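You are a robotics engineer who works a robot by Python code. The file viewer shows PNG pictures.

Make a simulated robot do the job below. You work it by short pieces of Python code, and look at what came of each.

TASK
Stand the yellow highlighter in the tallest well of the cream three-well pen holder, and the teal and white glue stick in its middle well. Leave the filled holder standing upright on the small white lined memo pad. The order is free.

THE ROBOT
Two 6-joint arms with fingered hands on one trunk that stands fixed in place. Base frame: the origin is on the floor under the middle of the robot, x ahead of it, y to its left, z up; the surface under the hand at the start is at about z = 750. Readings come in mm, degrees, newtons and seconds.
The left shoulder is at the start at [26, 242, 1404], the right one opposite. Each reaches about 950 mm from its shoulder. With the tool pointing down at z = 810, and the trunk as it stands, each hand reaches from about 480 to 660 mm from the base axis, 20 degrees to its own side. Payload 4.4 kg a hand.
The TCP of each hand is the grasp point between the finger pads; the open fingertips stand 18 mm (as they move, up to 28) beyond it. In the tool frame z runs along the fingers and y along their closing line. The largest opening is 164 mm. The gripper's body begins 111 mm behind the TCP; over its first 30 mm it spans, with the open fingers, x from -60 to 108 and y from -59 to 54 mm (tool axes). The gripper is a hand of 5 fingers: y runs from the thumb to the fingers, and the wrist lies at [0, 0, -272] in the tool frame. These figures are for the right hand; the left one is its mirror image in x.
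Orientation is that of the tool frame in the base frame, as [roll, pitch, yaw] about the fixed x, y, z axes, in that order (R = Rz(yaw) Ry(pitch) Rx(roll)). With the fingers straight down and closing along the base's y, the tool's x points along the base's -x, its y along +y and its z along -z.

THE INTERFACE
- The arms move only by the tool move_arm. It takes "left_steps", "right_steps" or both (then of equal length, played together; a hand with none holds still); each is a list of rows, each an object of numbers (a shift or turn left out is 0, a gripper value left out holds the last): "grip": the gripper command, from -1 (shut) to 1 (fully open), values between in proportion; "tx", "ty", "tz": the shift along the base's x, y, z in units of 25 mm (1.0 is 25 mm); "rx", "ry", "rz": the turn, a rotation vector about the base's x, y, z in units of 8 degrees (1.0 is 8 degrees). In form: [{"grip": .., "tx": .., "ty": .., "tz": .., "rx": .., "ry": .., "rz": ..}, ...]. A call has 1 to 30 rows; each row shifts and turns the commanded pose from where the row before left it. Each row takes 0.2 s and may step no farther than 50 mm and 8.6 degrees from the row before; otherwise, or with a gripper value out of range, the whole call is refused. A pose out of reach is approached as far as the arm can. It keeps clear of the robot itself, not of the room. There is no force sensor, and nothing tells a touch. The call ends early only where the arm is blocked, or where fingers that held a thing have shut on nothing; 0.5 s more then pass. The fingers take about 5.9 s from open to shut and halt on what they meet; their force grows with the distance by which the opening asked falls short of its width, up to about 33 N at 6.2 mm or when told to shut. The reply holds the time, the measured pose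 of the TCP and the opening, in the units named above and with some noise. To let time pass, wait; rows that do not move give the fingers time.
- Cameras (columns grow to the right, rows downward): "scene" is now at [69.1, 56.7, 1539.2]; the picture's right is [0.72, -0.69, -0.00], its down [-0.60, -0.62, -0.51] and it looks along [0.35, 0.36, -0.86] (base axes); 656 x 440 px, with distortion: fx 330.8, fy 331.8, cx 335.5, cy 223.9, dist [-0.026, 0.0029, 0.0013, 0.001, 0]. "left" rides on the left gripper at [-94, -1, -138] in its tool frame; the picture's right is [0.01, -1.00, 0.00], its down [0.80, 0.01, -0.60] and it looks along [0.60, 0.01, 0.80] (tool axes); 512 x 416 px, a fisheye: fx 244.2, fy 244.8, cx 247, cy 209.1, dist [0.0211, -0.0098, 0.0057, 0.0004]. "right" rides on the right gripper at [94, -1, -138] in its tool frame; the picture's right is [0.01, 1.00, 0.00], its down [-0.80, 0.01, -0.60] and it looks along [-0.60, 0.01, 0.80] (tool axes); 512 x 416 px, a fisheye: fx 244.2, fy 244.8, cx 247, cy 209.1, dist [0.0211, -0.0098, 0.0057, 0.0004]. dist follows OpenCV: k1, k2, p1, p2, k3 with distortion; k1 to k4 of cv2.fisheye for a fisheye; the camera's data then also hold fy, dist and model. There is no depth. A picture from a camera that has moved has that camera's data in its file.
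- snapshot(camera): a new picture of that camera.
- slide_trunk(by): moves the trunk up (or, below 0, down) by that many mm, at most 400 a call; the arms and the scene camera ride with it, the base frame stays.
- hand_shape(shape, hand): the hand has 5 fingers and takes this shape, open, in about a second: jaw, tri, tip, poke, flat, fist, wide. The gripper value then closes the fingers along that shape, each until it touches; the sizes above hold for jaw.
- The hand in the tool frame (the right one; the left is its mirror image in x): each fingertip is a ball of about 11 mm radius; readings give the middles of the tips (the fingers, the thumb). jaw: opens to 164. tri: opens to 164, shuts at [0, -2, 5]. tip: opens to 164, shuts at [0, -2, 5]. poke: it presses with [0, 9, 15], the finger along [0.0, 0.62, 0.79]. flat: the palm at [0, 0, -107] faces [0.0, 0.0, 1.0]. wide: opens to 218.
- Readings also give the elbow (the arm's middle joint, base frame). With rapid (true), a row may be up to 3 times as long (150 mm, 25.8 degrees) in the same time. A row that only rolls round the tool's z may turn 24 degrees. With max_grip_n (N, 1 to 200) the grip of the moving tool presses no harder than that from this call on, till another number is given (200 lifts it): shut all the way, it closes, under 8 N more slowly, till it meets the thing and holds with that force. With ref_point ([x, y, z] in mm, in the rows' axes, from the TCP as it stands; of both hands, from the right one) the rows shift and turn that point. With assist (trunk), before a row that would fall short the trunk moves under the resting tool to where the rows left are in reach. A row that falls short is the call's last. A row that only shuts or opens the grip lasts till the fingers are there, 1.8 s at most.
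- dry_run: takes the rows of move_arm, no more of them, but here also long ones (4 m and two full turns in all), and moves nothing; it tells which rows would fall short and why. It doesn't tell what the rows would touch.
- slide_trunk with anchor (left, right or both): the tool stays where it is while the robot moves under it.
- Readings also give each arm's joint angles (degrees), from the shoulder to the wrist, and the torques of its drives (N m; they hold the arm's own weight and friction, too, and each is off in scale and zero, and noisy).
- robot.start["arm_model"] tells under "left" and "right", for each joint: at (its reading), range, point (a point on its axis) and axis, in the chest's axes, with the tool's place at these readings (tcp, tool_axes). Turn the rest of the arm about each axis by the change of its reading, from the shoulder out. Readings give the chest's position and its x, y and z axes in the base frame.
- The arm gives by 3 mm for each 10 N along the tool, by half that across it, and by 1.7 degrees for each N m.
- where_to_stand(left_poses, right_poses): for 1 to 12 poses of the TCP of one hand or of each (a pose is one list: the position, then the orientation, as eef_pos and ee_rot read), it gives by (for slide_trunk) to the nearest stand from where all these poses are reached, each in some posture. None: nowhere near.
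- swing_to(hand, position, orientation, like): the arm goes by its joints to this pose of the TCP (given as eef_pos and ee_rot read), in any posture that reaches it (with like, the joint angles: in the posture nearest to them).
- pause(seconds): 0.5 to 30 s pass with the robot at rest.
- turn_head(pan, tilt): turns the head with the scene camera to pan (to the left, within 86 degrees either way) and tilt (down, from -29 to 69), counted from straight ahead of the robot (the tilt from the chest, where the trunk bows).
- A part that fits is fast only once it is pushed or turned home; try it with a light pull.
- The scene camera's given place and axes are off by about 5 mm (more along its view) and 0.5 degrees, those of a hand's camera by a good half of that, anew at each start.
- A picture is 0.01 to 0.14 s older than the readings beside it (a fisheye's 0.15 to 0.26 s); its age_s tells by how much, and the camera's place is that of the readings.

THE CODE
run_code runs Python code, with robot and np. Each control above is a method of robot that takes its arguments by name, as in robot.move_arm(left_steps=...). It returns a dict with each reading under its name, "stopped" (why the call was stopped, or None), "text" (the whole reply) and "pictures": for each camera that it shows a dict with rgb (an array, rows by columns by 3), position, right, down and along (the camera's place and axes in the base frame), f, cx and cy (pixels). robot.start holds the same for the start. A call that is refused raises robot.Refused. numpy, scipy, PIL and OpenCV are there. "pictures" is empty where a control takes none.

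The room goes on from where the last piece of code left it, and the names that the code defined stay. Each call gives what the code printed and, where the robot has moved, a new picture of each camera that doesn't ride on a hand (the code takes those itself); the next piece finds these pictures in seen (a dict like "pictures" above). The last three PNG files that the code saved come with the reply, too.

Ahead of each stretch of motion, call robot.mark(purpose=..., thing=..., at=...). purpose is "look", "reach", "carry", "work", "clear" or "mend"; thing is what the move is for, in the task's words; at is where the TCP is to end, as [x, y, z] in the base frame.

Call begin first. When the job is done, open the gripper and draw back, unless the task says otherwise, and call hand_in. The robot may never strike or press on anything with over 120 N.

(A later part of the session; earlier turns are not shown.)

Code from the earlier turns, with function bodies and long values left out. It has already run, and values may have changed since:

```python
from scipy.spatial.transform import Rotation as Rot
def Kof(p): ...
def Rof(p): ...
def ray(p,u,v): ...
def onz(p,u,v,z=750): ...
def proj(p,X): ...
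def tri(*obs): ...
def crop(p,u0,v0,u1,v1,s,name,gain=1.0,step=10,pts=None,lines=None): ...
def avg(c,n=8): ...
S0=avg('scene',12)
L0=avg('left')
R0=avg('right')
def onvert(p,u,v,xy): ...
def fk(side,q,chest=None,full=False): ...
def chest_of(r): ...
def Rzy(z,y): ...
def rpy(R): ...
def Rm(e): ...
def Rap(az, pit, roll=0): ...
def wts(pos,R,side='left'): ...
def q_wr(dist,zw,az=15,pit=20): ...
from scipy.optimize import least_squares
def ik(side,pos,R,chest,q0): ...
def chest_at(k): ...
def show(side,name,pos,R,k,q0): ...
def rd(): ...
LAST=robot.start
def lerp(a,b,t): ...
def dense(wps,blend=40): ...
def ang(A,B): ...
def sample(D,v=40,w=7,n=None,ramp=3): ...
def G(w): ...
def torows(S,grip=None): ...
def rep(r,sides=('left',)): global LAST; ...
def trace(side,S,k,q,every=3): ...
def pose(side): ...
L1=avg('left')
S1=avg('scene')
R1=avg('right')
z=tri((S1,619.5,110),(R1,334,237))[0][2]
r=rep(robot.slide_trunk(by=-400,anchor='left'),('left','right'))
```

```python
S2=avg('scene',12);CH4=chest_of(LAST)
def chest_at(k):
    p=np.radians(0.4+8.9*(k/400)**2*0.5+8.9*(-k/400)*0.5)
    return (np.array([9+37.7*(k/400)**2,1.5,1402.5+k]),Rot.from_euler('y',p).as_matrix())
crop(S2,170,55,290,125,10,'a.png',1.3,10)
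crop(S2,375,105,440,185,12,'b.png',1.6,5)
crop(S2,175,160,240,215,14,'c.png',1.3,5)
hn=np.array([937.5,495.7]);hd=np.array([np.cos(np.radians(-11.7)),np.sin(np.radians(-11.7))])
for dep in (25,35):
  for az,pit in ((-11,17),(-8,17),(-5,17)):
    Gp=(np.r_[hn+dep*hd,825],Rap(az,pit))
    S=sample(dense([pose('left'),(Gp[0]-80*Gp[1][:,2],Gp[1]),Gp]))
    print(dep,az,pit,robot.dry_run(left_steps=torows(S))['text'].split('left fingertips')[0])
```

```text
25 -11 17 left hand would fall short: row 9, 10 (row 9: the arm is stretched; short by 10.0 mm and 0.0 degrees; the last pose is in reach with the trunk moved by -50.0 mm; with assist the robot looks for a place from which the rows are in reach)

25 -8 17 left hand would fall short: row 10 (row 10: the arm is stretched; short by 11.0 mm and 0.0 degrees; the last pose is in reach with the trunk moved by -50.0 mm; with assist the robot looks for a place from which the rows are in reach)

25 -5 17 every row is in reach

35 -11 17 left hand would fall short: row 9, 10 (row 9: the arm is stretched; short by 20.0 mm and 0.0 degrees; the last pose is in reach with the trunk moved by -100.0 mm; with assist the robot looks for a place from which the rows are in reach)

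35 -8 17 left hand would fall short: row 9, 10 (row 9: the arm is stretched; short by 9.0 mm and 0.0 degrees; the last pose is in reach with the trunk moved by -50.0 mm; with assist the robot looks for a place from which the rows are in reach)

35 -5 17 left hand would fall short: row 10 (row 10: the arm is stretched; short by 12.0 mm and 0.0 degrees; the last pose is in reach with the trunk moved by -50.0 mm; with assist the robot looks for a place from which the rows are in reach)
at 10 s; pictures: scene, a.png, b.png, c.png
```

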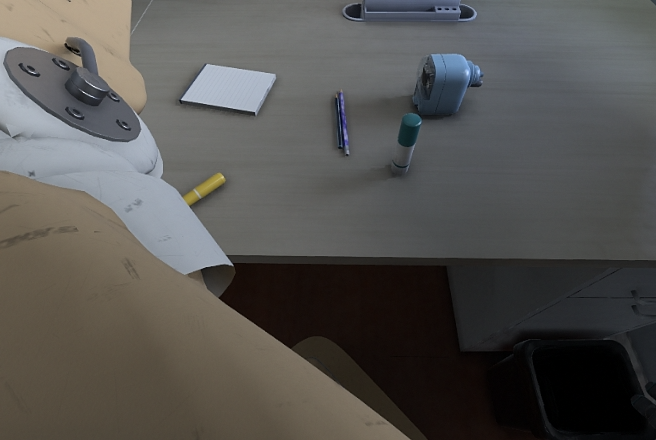

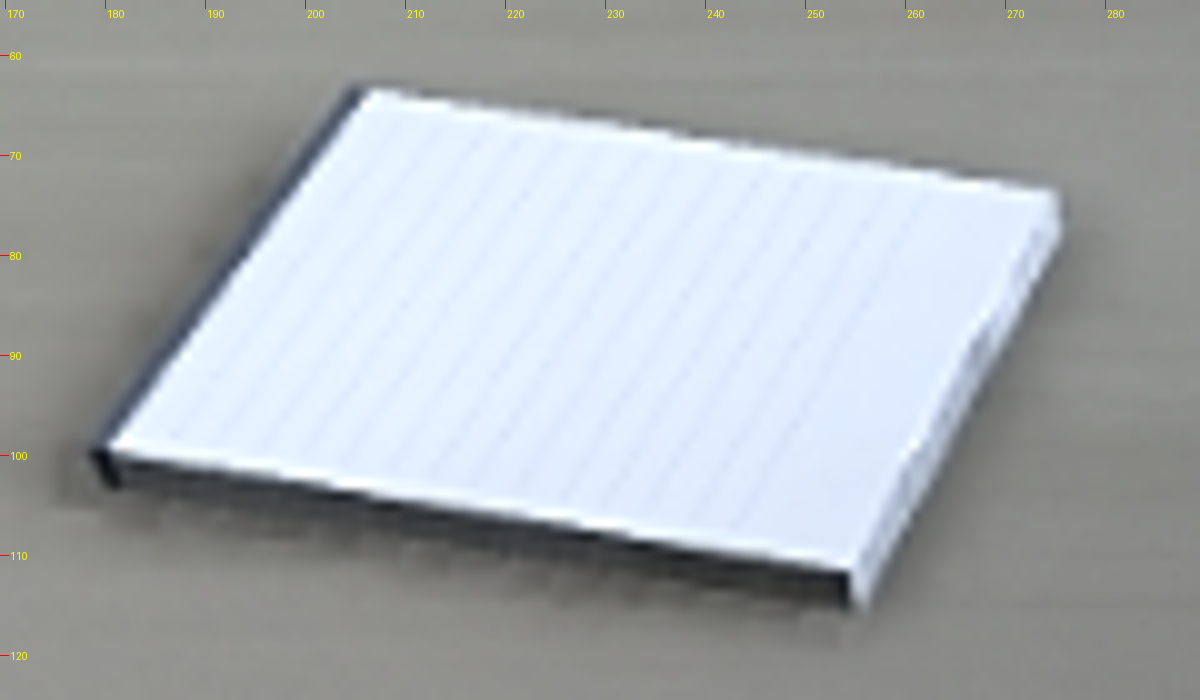

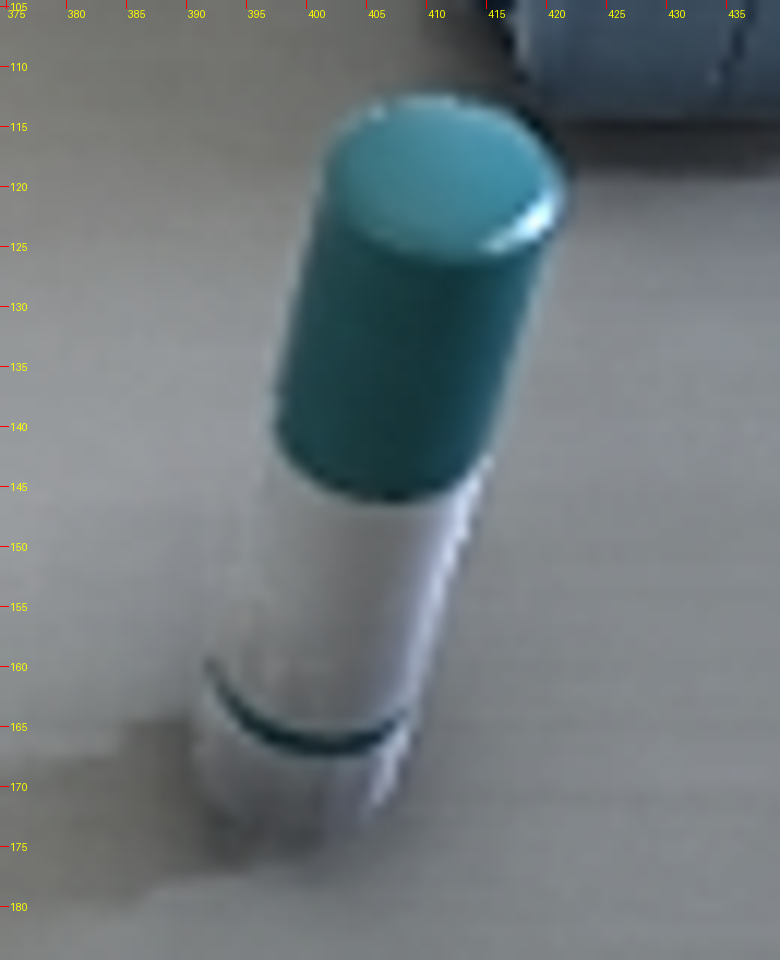

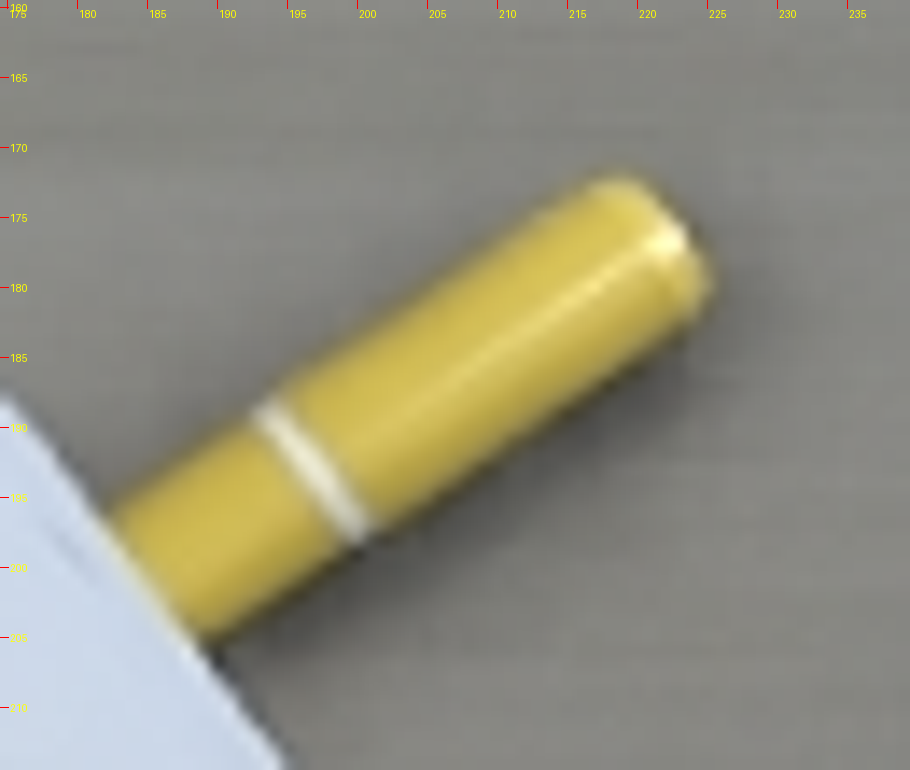

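```python
CAM={'S0':S0,'S1':S1,'S2':S2,'L0':L0,'L1':L1,'R0':R0}
OBS={'padA':[('S0',266,180.7),('L0',199.3,158.3),('S2',206.3,63.2)],
'padB':[('S0',311.2,189.7),('L0',260,118.8),('S2',274.8,73.7)],
'padC':[('S0',300.8,219.7),('L0',288.7,164),('S2',254.4,111.3)],
'padD':[('S0',253.3,209.5),('L0',230.6,196.5),('S2',180.2,99.2)],
'pen1':[('S0',352,200.3),('L0',323.3,88.3),('R0',434,35.5)],
'pen2':[('S0',356.7,250),('L0',372.3,144.7)],
'glue':[('S0',392.6,242.3),('L0',430.8,147.5),('S2',411.4,119.2)],
'hlend':[('S0',286,265.5),('L0',318,210.5),('S2',222.3,176.6)],
'ridge1':[('S0',429,125.7),('L1',305.3,151.3)],'ridge2':[('S0',429,122),('L1',297.3,147)],
'hole':[('S0',421.3,134.8),('L1',305.2,173)],'hole2':[('S0',416.4,134.8),('L1',301,180.7)],
'h1':[('S0',427.8,76.5),('L1',226.5,83.7)],'h2':[('S0',439.5,86),('L1',267,83.3)],'h3':[('S0',448,83),('L1',266.5,70)],'h4':[('S0',435,73),('L1',226.5,70.6)]}
def corr(p,x):
    q=dict(p);R=Rof(p);q['position']=np.array(p['position'])+R.T@x[:3]
    R2=Rot.from_rotvec(np.radians(x[3:])).as_matrix()@R;q['right'],q['down'],q['along']=R2;return q
COR={k:np.zeros(6) for k in 'SLR'}
def BA(verbose=True,extra=None):
    global COR,PTS
    names=list(OBS);X0=np.array([tri(*[(CAM[c],u,v) for c,u,v in OBS[n]])[0] for n in names])
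    sig=np.r_[[4,4,6,.4,.4,.4],[2.2,2.2,3.3,.22,.22,.22]*2]
    def f(x):
        cs={k:x[6*i:6*i+6] for i,k in enumerate('SLR')};X=x[18:].reshape(-1,3)
        C={c:corr(CAM[c],cs[c[0]]) for c in CAM};out=[x[:18]/sig]
        for n,Xi in zip(names,X):
            for c,u,v in OBS[n]: out.append((proj(C[c],Xi)[0]-[u,v])/0.45)
        if extra: out.append(extra(dict(zip(names,X)),cs))
        return np.concatenate(out)
    s=least_squares(f,np.r_[np.zeros(18),X0.ravel()],loss='soft_l1',x_scale='jac')
    COR={k:s.x[6*i:6*i+6] for i,k in enumerate('SLR')};PTS=dict(zip(names,s.x[18:].reshape(-1,3)))
    sd=np.sqrt(np.diag(np.linalg.inv(s.jac.T@s.jac)))
    if verbose:
        for k in COR: print(k,np.round(COR[k],2).tolist())
        for i,n in enumerate(names): print(n,PTS[n],'sd',sd[18+3*i:21+3*i],[round(float(np.linalg.norm(proj(cc(c),PTS[n])[0]-[u,v])),1) for c,u,v in OBS[n]])
def cc(c): return corr(CAM[c],COR[c[0]])
BA()
print('pad bottom',onvert(cc('S2'),255.3,115.5,PTS['padC'][:2]),'glue bottom',onvert(cc('S2'),398.5,169,PTS['glue'][:2]))
for rr in (robot.start,LAST):
    p,R,pts=fk('left',rr['left_joint angles'],chest_of(rr),True);print(np.array(rr['left_eef_pos'])-p,np.array(rr['left_elbow'])-pts[3])
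Gp=(np.r_[hn+30*hd,825],Rap(-10,17))
for k in (-440,-455):
    q=trace('left',sample(dense([pose('left'),(Gp[0]+[-65,12,45],Gp[1]),Gp])),k,np.array(LAST['left_joint angles']),1)
```

```text
S [1.67, 1.46, 0.01, -0.22, -0.43, 0.07]
L [0.3, 1.47, -0.95, 0.05, -0.01, -0.07]
R [0.66, 0.53, -0.44, 0.02, -0.05, -0.07]
padA [348.3 630.8 759.6] sd [2.4 2.6 1.8] [0.4, 0.1, 0.1]
padB [422.2 516.  758.2] sd [2.3 2.3 1.9] [0.4, 0.1, 0.2]
padC [333.3 459.3 759.3] sd [2.3 2.3 2. ] [0.4, 0.1, 0.1]
padD [259.7 575.  759.4] sd [2.5 2.6 1.9] [0.4, 0.2, 0.3]
pen1 [481.6 406.7 757.1] sd [2.2 2.2 2.5] [0.2, 0.1, 0.1]
pen2 [379.4 288.4 754.8] sd [2.4 2.4 2.6] [0.1, 0.0]
glue [419.8 216.5 844.6] sd [2.4 2.3 2.2] [0.1, 0.0, 0.1]
hlend [217.  382.5 756.8] sd [2.4 2.4 2.2] [0.1, 0.2, 0.1]
ridge1 [844.2 419.7 796.9] sd [3.  2.5 3.7] [0.3, 0.2]
ridge2 [854.7 430.2 797.5] sd [3.1 2.5 3.7] [0.3, 0.2]
hole [817.3 423.4 772.8] sd [2.7 2.4 3.6] [0.1, 0.1]
hole2 [805.5 434.4 772.7] sd [2.6 2.4 3.6] [0.0, 0.0]
h1 [944.6 524.6 870.4] sd [5.3 2.3 4.1] [0.2, 0.1]
h2 [927.3 466.9 875. ] sd [4.3 2.4 3.5] [0.1, 0.1]
h3 [960.9 458.5 872.6] sd [4.6 2.5 3.6] [0.2, 0.1]
h4 [975.4 519.4 870.6] sd [5.6 2.4 4.1] [0.0, 0.0]
pad bottom [333.  459.5 750.7] glue bottom [419.7 216.7 747.8]
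[ 7.6  4.1 -5.9] [-1.4 -0.1  3.6]
[ 7.7  6.5 -9.2] [ 1.2  5.4 -4.2]
 0 [723.2 540.6 975.3] -440 [ 50.7  78.6   0.   76.1  83.2 -71.2  80. ] err 0.0 elbow [233.4 556.6 953.3] wrist [ 506.2  585.6 1132.8]
 1 [733.5 538.4 969.3] -440 [ 50.8  76.9   0.   75.6  81.7 -69.8  79.6] err 0.0 elbow [239.2 553.4 945.7] wrist [ 513.5  583.6 1122.6]
 2 [754.  533.9 957.2] -440 [ 51.2  73.6   0.   74.5  79.  -67.   78.8] err 0.0 elbow [251.1 545.9 930.8] wrist [ 528.5  579.4 1102.2]
 3 [784.8 527.2 939. ] -440 [ 52.1  68.5   0.   72.   75.3 -62.6  76.7] err 0.0 elbow [269.1 532.2 909.7] wrist [ 551.5  572.9 1071.1]
 4 [815.6 520.4 920.9] -440 [ 53.3  63.6   0.   68.5  72.3 -57.9  73.8] err 0.0 elbow [287.4 515.6 891.3] wrist [ 575.3  566.3 1039.6]
 5 [846.4 513.7 902.7] -440 [ 55.   58.7   0.   63.6  70.4 -52.9  69.6] err 0.0 elbow [306.  496.5 876.6] wrist [ 599.7  559.5 1007.7]
 6 [877.1 507.  884.5] -440 [ 57.5  54.1   0.   57.1  70.3 -47.5  63.6] err 0.0 elbow [325.6 475.1 867.4] wrist [625.1 552.6 975.8]
 7 [907.5 500.8 865.5] -440 [ 61.6  49.8   0.   47.6  72.1 -43.   55.2] err 0.0 elbow [348.7 450.4 869.1] wrist [652.3 546.1 947.7]
 8 [937.3 495.1 845.5] -440 [ 69.   45.9   0.   32.5  76.8 -39.6  42.1] err 0.0 elbow [377.9 420.6 891.1] wrist [681.2 540.3 925. ]
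 9 [957.  491.4 831.8] -440 [ 79.7  43.5   0.   11.   86.1 -37.1  23.3] err 3.2 elbow [405.2 389.9 940.4] wrist [698.1 534.1 911.3]
10 [966.9 489.6 825. ] -440 [ 79.5  42.7   0.   11.   86.  -35.6  23.2] err 10.9 elbow [406.7 385.9 936.8] wrist [701.2 526.4 904.5]
 0 [723.2 540.6 975.3] -455 [ 52.9  79.3   0.   75.5  83.3 -72.8  80.1] err 0.0 elbow [238.7 555.9 945.6] wrist [ 506.2  585.6 1132.8]
 1 [733.5 538.4 969.3] -455 [ 52.9  77.7   0.   75.2  82.  -71.3  79.9] err 0.0 elbow [244.2 553.  938.2] wrist [ 513.5  583.6 1122.6]
 2 [754.  533.9 957.2] -455 [ 53.1  74.5   0.   74.2  79.3 -68.4  79.1] err 0.0 elbow [255.6 546.1 923.7] wrist [ 528.5  579.4 1102.2]
 3 [784.8 527.2 939. ] -455 [ 53.7  69.6   0.   72.   75.6 -63.9  77.3] err 0.0 elbow [273.  533.3 902.7] wrist [ 551.5  572.9 1071.1]
 4 [815.6 520.4 920.9] -455 [ 54.8  64.7   0.   68.8  72.5 -59.2  74.6] err 0.0 elbow [290.9 517.5 884. ] wrist [ 575.3  566.3 1039.6]
 5 [846.4 513.7 902.7] -455 [ 56.3  59.9   0.   64.3  70.5 -54.1  70.7] err 0.0 elbow [309.1 499.2 868.7] wrist [ 599.7  559.5 1007.7]
 6 [877.1 507.  884.5] -455 [ 58.5  55.2   0.   58.2  69.9 -48.7  65.2] err 0.0 elbow [328.1 478.3 858.4] wrist [625.1 552.6 975.8]
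 7 [907.5 500.8 865.5] -455 [ 62.3  50.9   0.   49.3  71.1 -44.2  57.4] err 0.0 elbow [350.5 454.2 858.4] wrist [652.3 546.1 947.7]
 8 [937.3 495.1 845.5] -455 [ 69.   47.    0.   35.6  74.7 -40.8  45.9] err 0.0 elbow [378.  425.7 876.2] wrist [681.2 540.3 925. ]
 9 [957.  491.4 831.8] -455 [ 79.3  44.5   0.   15.   82.8 -38.4  28.2] err 0.0 elbow [405.3 395.5 922.4] wrist [700.9 536.7 911.3]
10 [966.9 489.6 825. ] -455 [ 81.1  43.5   0.   11.   84.5 -36.8  24.6] err 6.9 elbow [410.2 387.4 929.6] wrist [704.6 529.4 904.3]
at 10 s; pictures: none, as the robot has not moved
```

```python
b=tri((cc('S0'),478,354),(cc('S2'),528,341));print('bin',b);assert b[0][2]<450
r=rep(robot.slide_trunk(by=-65,anchor='left'))
hn=np.array([936.,495.5])
Gp=(np.r_[hn+30*hd,825],Rap(-11,17))
Pre=(Gp[0]+[-75,14.5,52],Gp[1])
S=sample(dense([pose('left'),Pre,Gp]))
d=robot.dry_run(left_steps=torows(S))['text'];print(d)
q=trace('left',S,chest_of(LAST),np.array(LAST['left_joint angles']),2)
```

```text
bin (array([ 566.8, -157.5,  320.9]), [0.5, 0.5])
stopped None t 11.9 chest [63.5, 1.3, 936.9] [0.9739, -0.0003, -0.2268] [-190.0, 552.0]
left
  ('eef_pos', [723.2, 540.5, 976.3])
  ('ee_rot', [179.9, 54.6, 168.3])
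  ('grip_width', 110.5)
  ('fingertips', [[-42.4, 65.7, 6.4], [-14.1, 66.1, 7.5], [14.0, 65.7, 6.9], [42.8, 66.2, 6.8], [-0.3, -69.7, 2.8]])
  ('joint angles', [53.5, 83.6, 0.0, 78.2, 86.5, -72.2, 82.4])
  ('joint torques', [20.75, 10.77, 0.29, 3.22, 0.1, 1.74, -0.26])
  ('elbow', [231.3, 566.7, 946.7])
every row is in reach
left fingertips at the last pose, as now bent (base frame): [[996.0, 549.0, 865.0], [988.0, 551.0, 837.0], [980.0, 552.0, 810.0], [972.0, 554.0, 783.0], [954.0, 419.0, 825.0]]
 0 [723.2 540.5 976.3]  [ 54.9  81.4   0.   75.8  84.6 -73.2  80.7] err 0.0 elbow [240.8 557.6 943.2] wrist [ 506.1  585.1 1133.8]
 2 [753.9 533.8 958.1]  [ 54.7  76.8   0.   74.8  81.  -68.5  79.7] err 0.0 elbow [256.5 549.3 921. ] wrist [ 527.9  579.7 1102.3]
 4 [815.2 520.4 921.7]  [ 55.9  67.    0.   69.8  74.7 -58.9  75. ] err 0.0 elbow [290.7 523.2 879.2] wrist [ 574.   568.4 1037.8]
 6 [876.4 507.1 885. ]  [ 59.4  57.4   0.   59.7  72.3 -48.8  65.3] err 0.0 elbow [328.3 485.1 850.4] wrist [623.8 556.5 972.9]
 8 [935.9 495.1 845.4]  [ 69.6  48.9   0.   38.6  75.  -42.6  47.6] err 0.0 elbow [378.5 433.3 863.9] wrist [680.7 544.8 924.9]
10 [965.4 489.4 825. ]  [ 83.5  45.1   0.   11.   84.6 -39.1  24.5] err 2.5 elbow [415.1 391.2 924.2] wrist [707.9 537.1 904.3]
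at 12 s; pictures: scene
```

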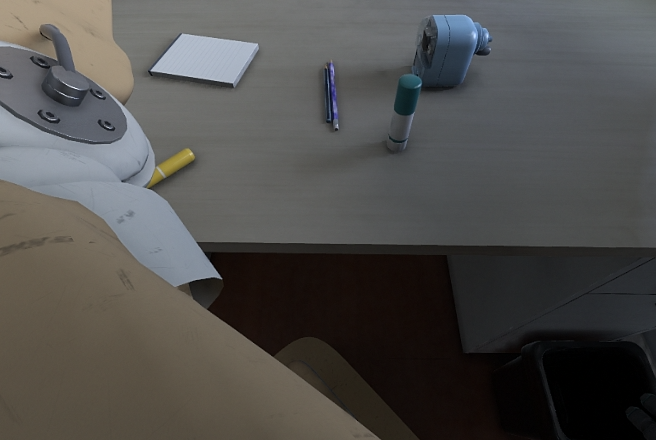

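```python
S3=avg('scene',8);CAM['S3']=S3
Gp=(np.r_[hn+29*hd,845],Rap(-11,17))
Pre=(Gp[0]+[-70,13.5,48],Gp[1])
CMD=None
def go(wps,grip=None,v=40,w=7,blend=40,n=None,start=None,ramp=3,dry=False,**kw):
    global CMD
    S=sample(dense([start or pose('left')]+list(wps),blend),v,w,n,ramp);rows=torows(S,grip)
    d=robot.dry_run(left_steps=rows)['text']
    if dry or not d.startswith('every row'):
        print(len(rows),'rows',d);trace('left',S,chest_of(LAST),np.array(LAST['left_joint angles']),2)
        if dry: return
        raise Exception('not in reach')
    r=rep(robot.move_arm(left_steps=rows,**kw));CMD=S[-1];print('aim',CMD[0],np.array(rpy(CMD[1])));return r
go([Pre])
L2=avg('left');CAM['L2']=L2
crop(L2,0,0,512,416,2,'a.png',1.2,50)
crop(L2,190,70,305,230,6,'b.png',1.4,10)
```

```text
stopped None t 14.4 chest [64.4, -0.4, 937.0] [0.9737, -0.0002, -0.2278] [-190.0, 552.0]
left
  ('eef_pos', [893.8, 502.3, 892.4])
  ('ee_rot', [179.7, 73.1, 168.4])
  ('grip_width', 110.5)
  ('fingertips', [[-42.4, 65.7, 6.4], [-14.1, 66.1, 7.5], [14.0, 65.7, 6.9], [42.8, 66.2, 6.8], [-0.3, -69.7, 2.8]])
  ('joint angles', [60.9, 56.5, 0.0, 59.7, 72.0, -47.5, 64.9])
  ('joint torques', [32.16, 10.34, 0.36, 8.47, 0.6, 1.8, -0.29])
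  ('elbow', [336.8, 483.2, 849.1])
aim [894.4 503.1 893. ] [-180.   73.  169.]
at 14 s; pictures: scene, a.png, b.png
```

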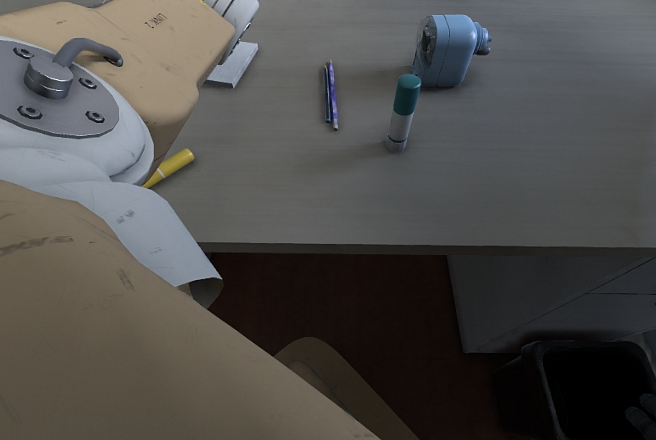

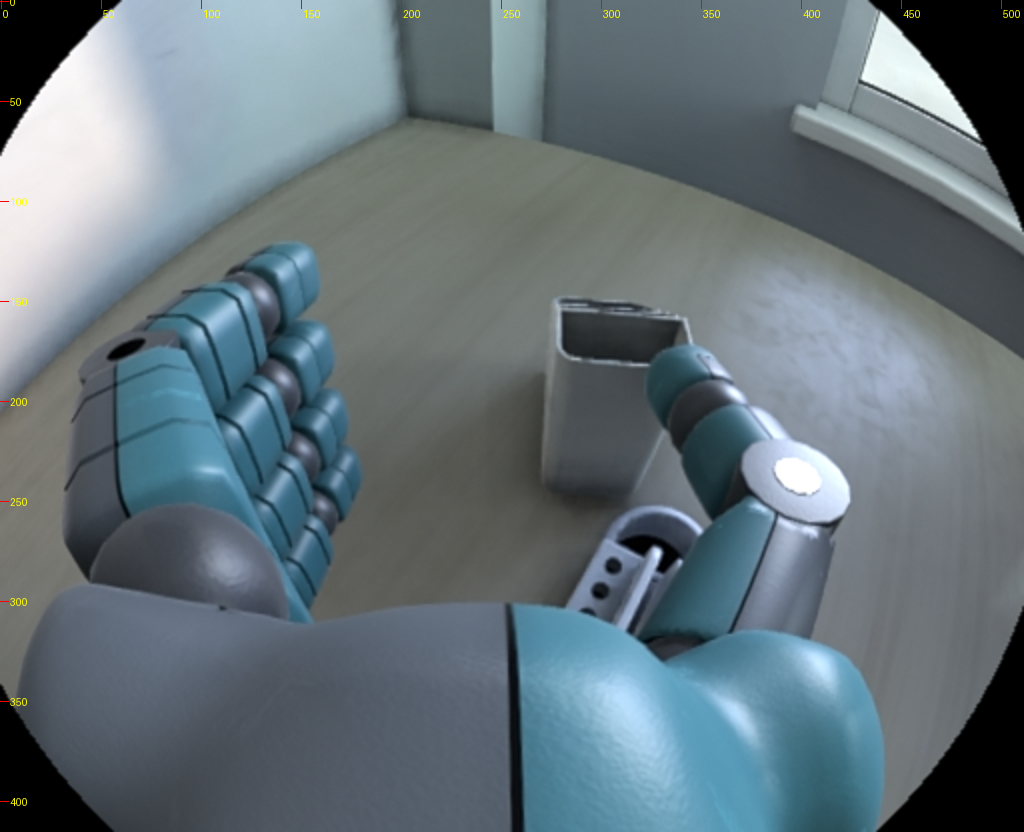

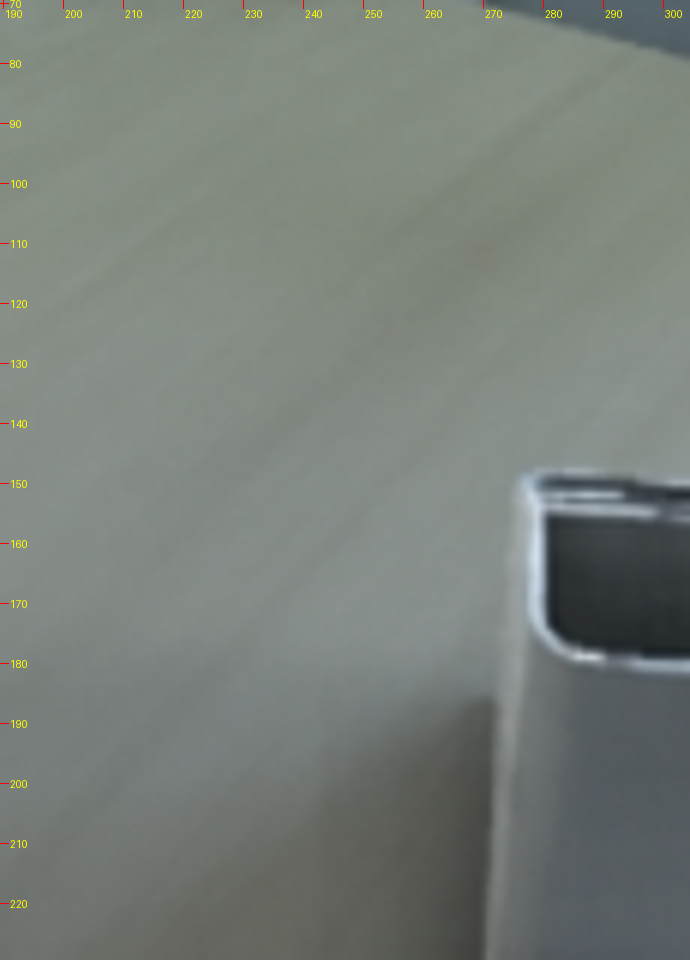

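```python
c=cc('L2');print(c['position'],np.round(c['along'],3).tolist())
pp=proj(c,[PTS[n] for n in ['ridge1','ridge2','hole','hole2','h1','h2','h3','h4']]);print(pp)
crop(L2,190,130,380,320,5,'a.png',1.3,10,pts=pp)
crop(L2,260,140,360,255,9,'b.png',1.4,5)
for z in (872,): print([onz(c,u,v,z) for u,v in ((278,179),(325,182.5),(278,154),(343,159))])
print(onz(c,271,245),onz(c,316,249))
```

```text
[ 787.9  522.1 1023.2] [0.582, -0.11, -0.806]
[[338.9 281.2]
 [326.3 274.3]
 [337.  312.6]
 [330.9 326.2]
 [210.7 172.4]
 [279.3 172.2]
 [277.2 148.5]
 [212.7 149.6]]
[array([922.4, 469.3, 872. ]), array([910.4, 430. , 872. ]), array([953.6, 459.9, 872. ]), array([935.8, 398.6, 872. ])]
[923.6 466.8 750. ] [904.7 412.  750. ]
at 14 s; pictures: a.png, b.png
```

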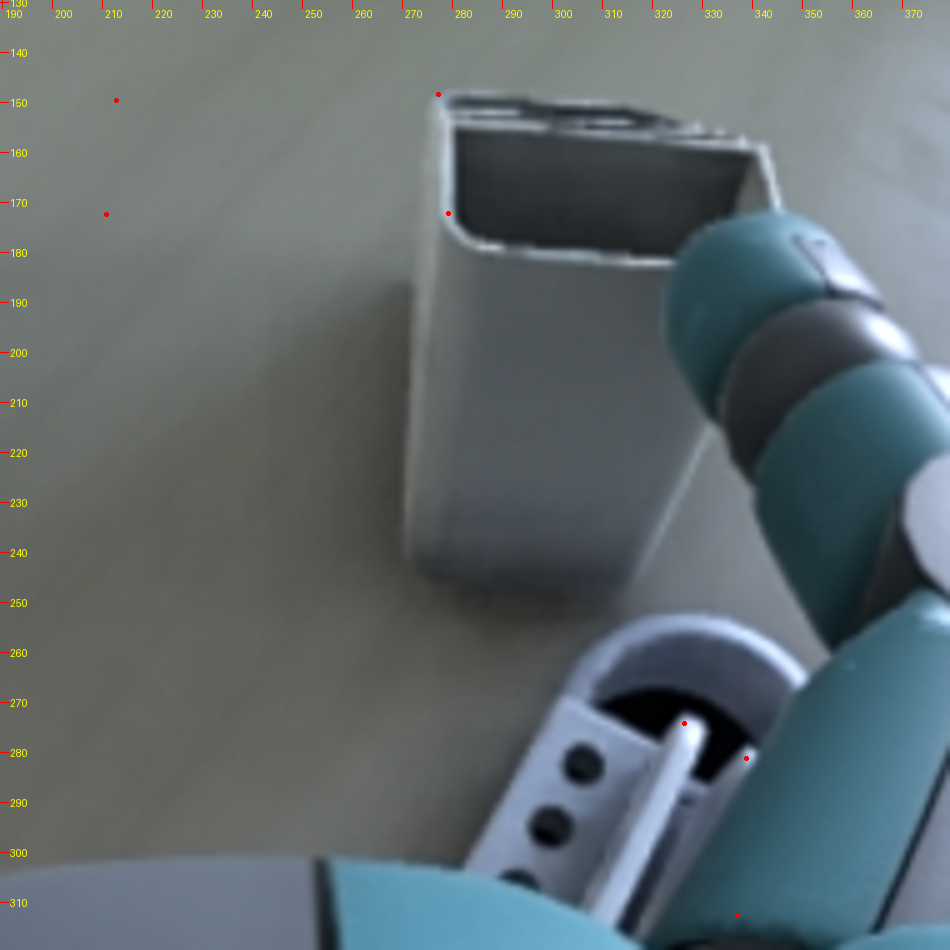

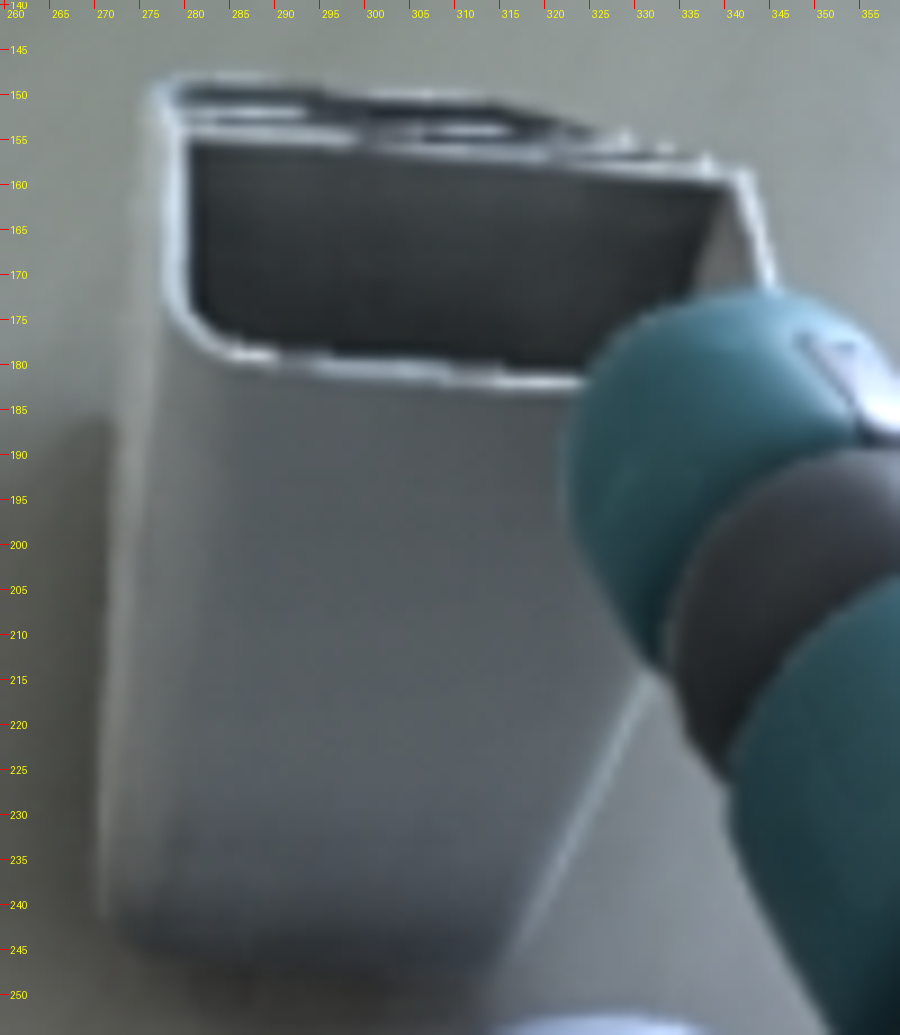

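```python
haz=-16.5;hd=np.array([np.cos(np.radians(haz)),np.sin(np.radians(haz))]);hl_=np.array([-hd[1],hd[0]]);hn=np.array([913.5,438.7])
Gp=(np.r_[hn+28*hd+1.7*hl_,845],Rap(-15,17))
W1=(np.r_[hn-30*hd+2*hl_,874],Gp[1])
go([W1,Gp],blend=22,v=22,dry=True,start=CMD)
p=robot.snapshot(camera='left')['pictures']['left'];print(np.abs(p['rgb'][140:250,260:350]-L2['rgb'][140:250,260:350]).mean())
```

```text
8 rows every row is in reach
left fingertips at the last pose, as now bent (base frame): [[976.0, 489.0, 885.0], [968.0, 492.0, 857.0], [960.0, 494.0, 830.0], [952.0, 496.0, 802.0], [924.0, 363.0, 844.0]]
 0 [894.4 503.1 893. ]  [ 62.6  55.5   0.   55.2  72.6 -47.2  61.8] err 0.0 elbow [343.6 471.5 856.2] wrist [639.1 552.8 972.5]
 2 [891.3 485.  886.6]  [ 60.9  54.9   0.   58.5  72.2 -47.2  63.2] err 0.0 elbow [339.9 471.6 846.7] wrist [637.3 540.6 966.1]
 4 [892.6 450.4 871.6]  [ 59.3  52.6   0.   61.7  71.1 -46.9  64.1] err 0.0 elbow [340.6 464.  831.3] wrist [641.2 516.7 951.1]
 6 [924.2 437.4 853.7]  [ 64.6  47.9   0.   52.2  70.6 -45.3  57.2] err 0.0 elbow [367.4 435.3 837.1] wrist [673.  504.8 933.2]
 8 [940.8 432.4 845. ]  [ 67.9  45.8   0.   45.8  71.3 -44.   52.5] err 0.0 elbow [381.6 419.8 845.8] wrist [689.7 499.8 924.5]
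3.6674747474747473
at 14 s; pictures: scene
```

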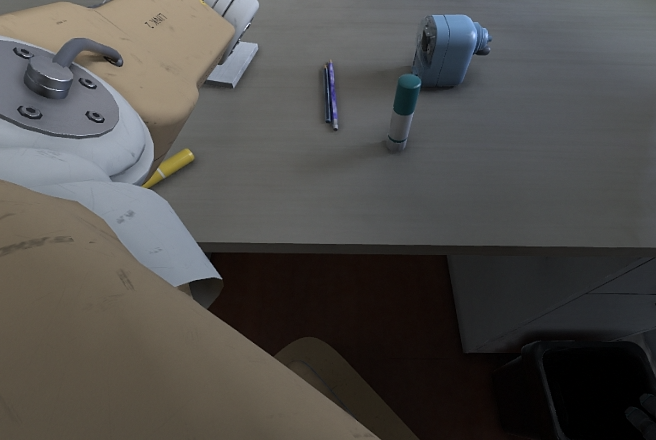

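```python
Sx=corr(seen['scene'],COR['S']);_,_,pts=fk('left',LAST['left_joint angles'],chest_of(LAST),True)
for u,v in ((150,186),(170,150),(190,112),(200,85),(222,62),(250,22),(260,4)):
    d=ray(Sx,u,v);best=min((np.linalg.norm(np.cross(X-Sx['position'],d)),tuple(X)) for a,b in ((pts[1],pts[3]),(pts[3],pts[5])) for X in np.linspace(a,b,60))
    X=np.array(best[1]);print((u,v),round(best[0]),X,Sx['position']+d*((X-Sx['position'])@d))
for pit in (26,30):
    Gp=(np.r_[hn+33*hd+1.7*hl_,845],Rap(-16.5,pit))
    W1=(np.r_[hn-24*hd+2*hl_,880],Gp[1])
    go([W1,Gp],blend=18,v=22,dry=True,start=CMD)
```

```text
(150, 186) 56 [128.2 265.8 930.4] [150.8 229.9 893.8]
(170, 150) 54 [156.7 295.  919.8] [178.4 260.5 884. ]
(190, 112) 51 [197.4 336.6 904.6] [216.5 304.5 870.1]
(200, 85) 45 [230.  369.8 892.5] [247.  342.4 861.8]
(222, 62) 48 [278.9 419.8 874.3] [297.2 389.6 841.2]
(250, 22) 49 [360.8 483.7 863.8] [380.7 453.1 831.3]
(260, 4) 47 [385.8 489.5 874.6] [405.3 460.  843.3]
8 rows every row is in reach
left fingertips at the last pose, as now bent (base frame): [[988.0, 485.0, 881.0], [976.0, 489.0, 855.0], [964.0, 492.0, 830.0], [952.0, 496.0, 804.0], [927.0, 362.0, 844.0]]
 0 [894.4 503.1 893. ]  [ 62.6  55.5   0.   55.2  72.6 -47.2  61.8] err 0.0 elbow [343.6 471.5 856.2] wrist [639.1 552.8 972.5]
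 2 [893.2 483.7 888.5]  [ 64.1  54.6   0.   55.8  70.2 -51.5  62.9] err 0.0 elbow [350.  465.7 858.8] wrist [644.4 540.7 982.1]
 4 [897.6 447.5 876.3]  [ 68.1  51.6   0.   53.7  66.  -58.6  62.8] err 0.0 elbow [368.8 446.6 866.2] wrist [662.4 516.3 994.1]
 6 [929.4 435.9 855.4]  [ 74.   47.3   0.   41.9  64.5 -55.5  55.6] err 0.0 elbow [393.8 416.6 880.5] wrist [695.  505.4 974.6]
 8 [945.6 431.  845. ]  [ 78.2  45.3   0.   33.3  64.8 -53.1  50.3] err 0.0 elbow [407.  399.6 895.8] wrist [711.3 500.5 964.2]
8 rows every row is in reach
left fingertips at the last pose, as now bent (base frame): [[990.0, 484.0, 880.0], [976.0, 489.0, 854.0], [963.0, 493.0, 830.0], [949.0, 497.0, 805.0], [927.0, 362.0, 844.0]]
 0 [894.4 503.1 893. ]  [ 62.6  55.5   0.   55.2  72.6 -47.2  61.8] err 0.0 elbow [343.6 471.5 856.2] wrist [639.1 552.8 972.5]
 2 [893.2 483.7 888.5]  [ 65.2  54.5   0.   54.9  69.  -53.2  63.2] err 0.0 elbow [353.4 463.6 863.2] wrist [646.6 540.1 988.2]
 4 [897.6 447.5 876.3]  [ 71.7  51.1   0.   50.3  62.8 -62.9  62.8] err 0.0 elbow [379.1 438.3 880.8] wrist [ 670.6  513.9 1010.4]
 6 [929.4 435.9 855.4]  [ 78.2  46.8   0.   37.1  60.8 -59.2  55.4] err 0.0 elbow [403.5 407.1 900.5] wrist [703.6 502.8 991.4]
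 8 [945.6 431.  845. ]  [ 83.4  44.8   0.   26.4  61.  -55.8  49.2] err 0.0 elbow [416.5 388.2 922.6] wrist [719.8 497.9 980.9]
at 14 s; pictures: scene
```

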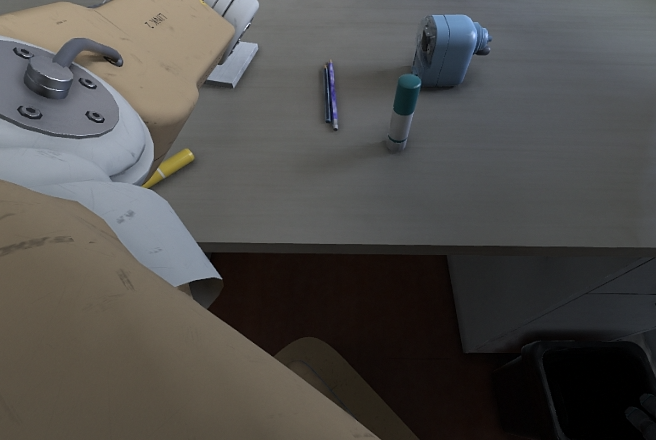

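```python
Gp=(np.r_[hn+33*hd+1.7*hl_,844],Rap(-16.5,28))
W1=(np.r_[hn-25*hd+2*hl_,881],Gp[1])
robot.mark(purpose='reach',thing='cream three-well pen holder',at=Gp[0].tolist())
go([W1,Gp],blend=18,v=22,start=CMD,grip=lambda i:110 if i<5 else 88)
L3=avg('left');CAM['L3']=L3;RD3=LAST
def tips(r,side='left'):
    return np.array(r[side+'_eef_pos'])+np.array(r[side+'_fingertips'])@Rm(r[side+'_ee_rot']).T
crop(L3,120,90,380,330,4,'a.png',1.3,10,pts=proj(cc('L3'),tips(LAST)))
```

```text
stopped None t 16.5 chest [64.5, -0.6, 937.2] [0.9735, 0.0, -0.2285] [-190.0, 552.0]
left
  ('eef_pos', [945.6, 430.0, 845.4])
  ('ee_rot', [-179.7, 62.3, 163.4])
  ('grip_width', 86.0)
  ('fingertips', [[-42.8, 55.4, 6.8], [-14.1, 56.2, 7.3], [14.5, 56.7, 7.6], [42.6, 56.2, 7.1], [-0.3, -55.6, 4.4]])
  ('joint angles', [77.1, 45.7, 0.0, 38.5, 62.2, -56.3, 55.0])
  ('joint torques', [36.96, 7.19, 0.33, 11.28, 0.7, 1.65, -0.15])
  ('elbow', [402.5, 412.5, 887.8])
aim [945.6 431.  844. ] [180.   62.  163.5]
at 16 s; pictures: scene, a.png
```

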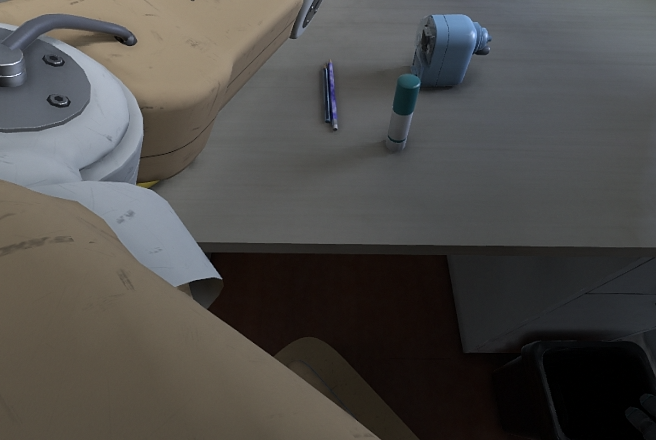

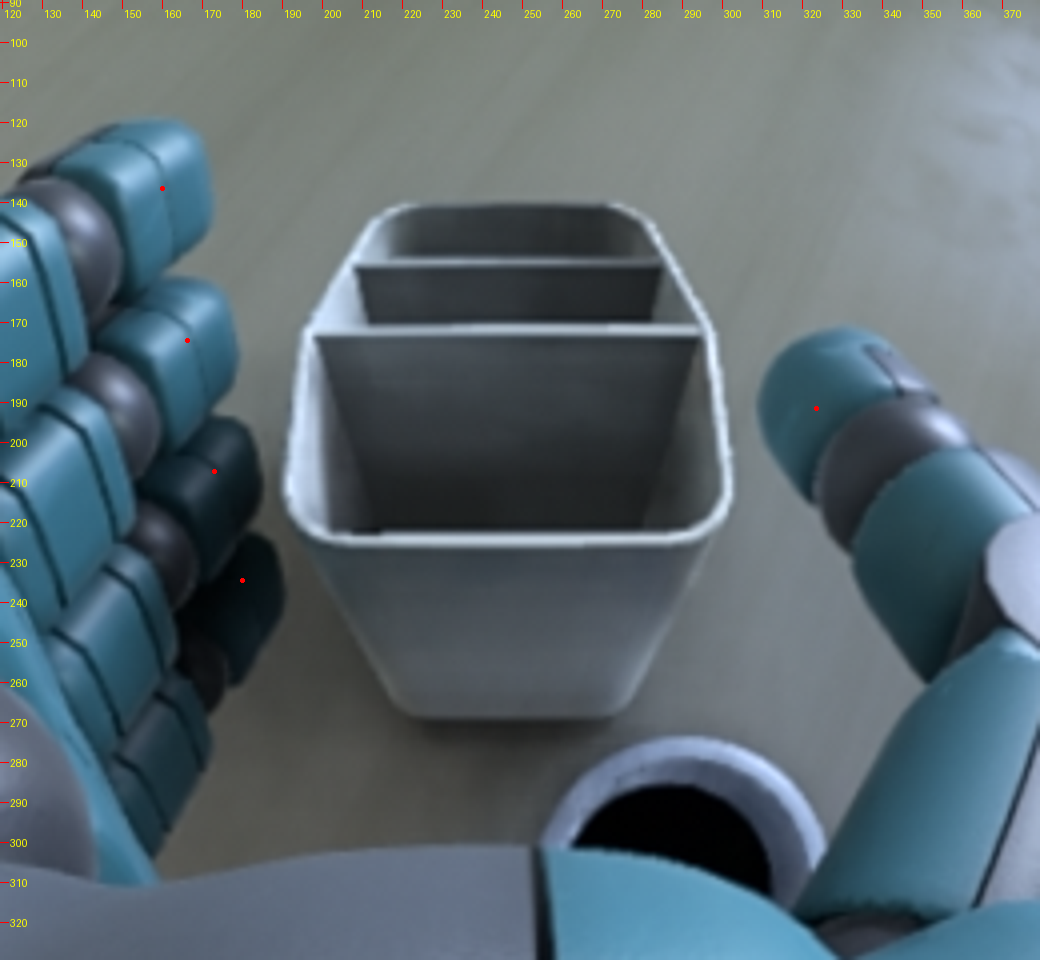

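```python
crop(L3,180,130,315,280,7,'b.png',1.3,10)
c3=cc('L3');c2=cc('L2')
a=tri((c2,279.3,154.2),(c3,197.5,172.3));b=tri((c2,341,159),(c3,295.3,172.5));print(a,b,np.linalg.norm(a[0]-b[0]))
r=rep(robot.move_arm(left_steps=[{'grip':G(52)}],max_grip_n=22))
L4=avg('left');CAM['L4']=L4;RD4=LAST
crop(L4,120,90,380,330,4,'a.png',1.3,10,pts=proj(cc('L4'),tips(LAST)))
```

```text
(array([958.4, 457.3, 867.8]), [0.6, 0.6]) (array([938.2, 400.3, 870.6]), [0.9, 0.9]) 60.55506762277593
stopped None t 18.3 chest [64.6, -0.5, 937.2] [0.9735, 0.0, -0.2285] [-190.0, 552.0]
left
  ('eef_pos', [945.3, 429.8, 845.5])
  ('ee_rot', [-180.0, 62.4, 163.3])
  ('grip_width', 59.0)
  ('fingertips', [[-43.0, 41.8, 5.9], [-14.4, 41.2, 6.3], [14.0, 40.8, 6.2], [42.5, 41.8, 6.8], [0.2, -42.4, 2.9]])
  ('joint angles', [76.8, 45.7, 0.0, 39.1, 61.9, -56.3, 55.4])
  ('joint torques', [37.3, 7.49, 0.34, 11.21, 0.81, 1.54, -0.13])
  ('elbow', [405.8, 411.9, 887.9])
at 18 s; pictures: scene, b.png, a.png
```

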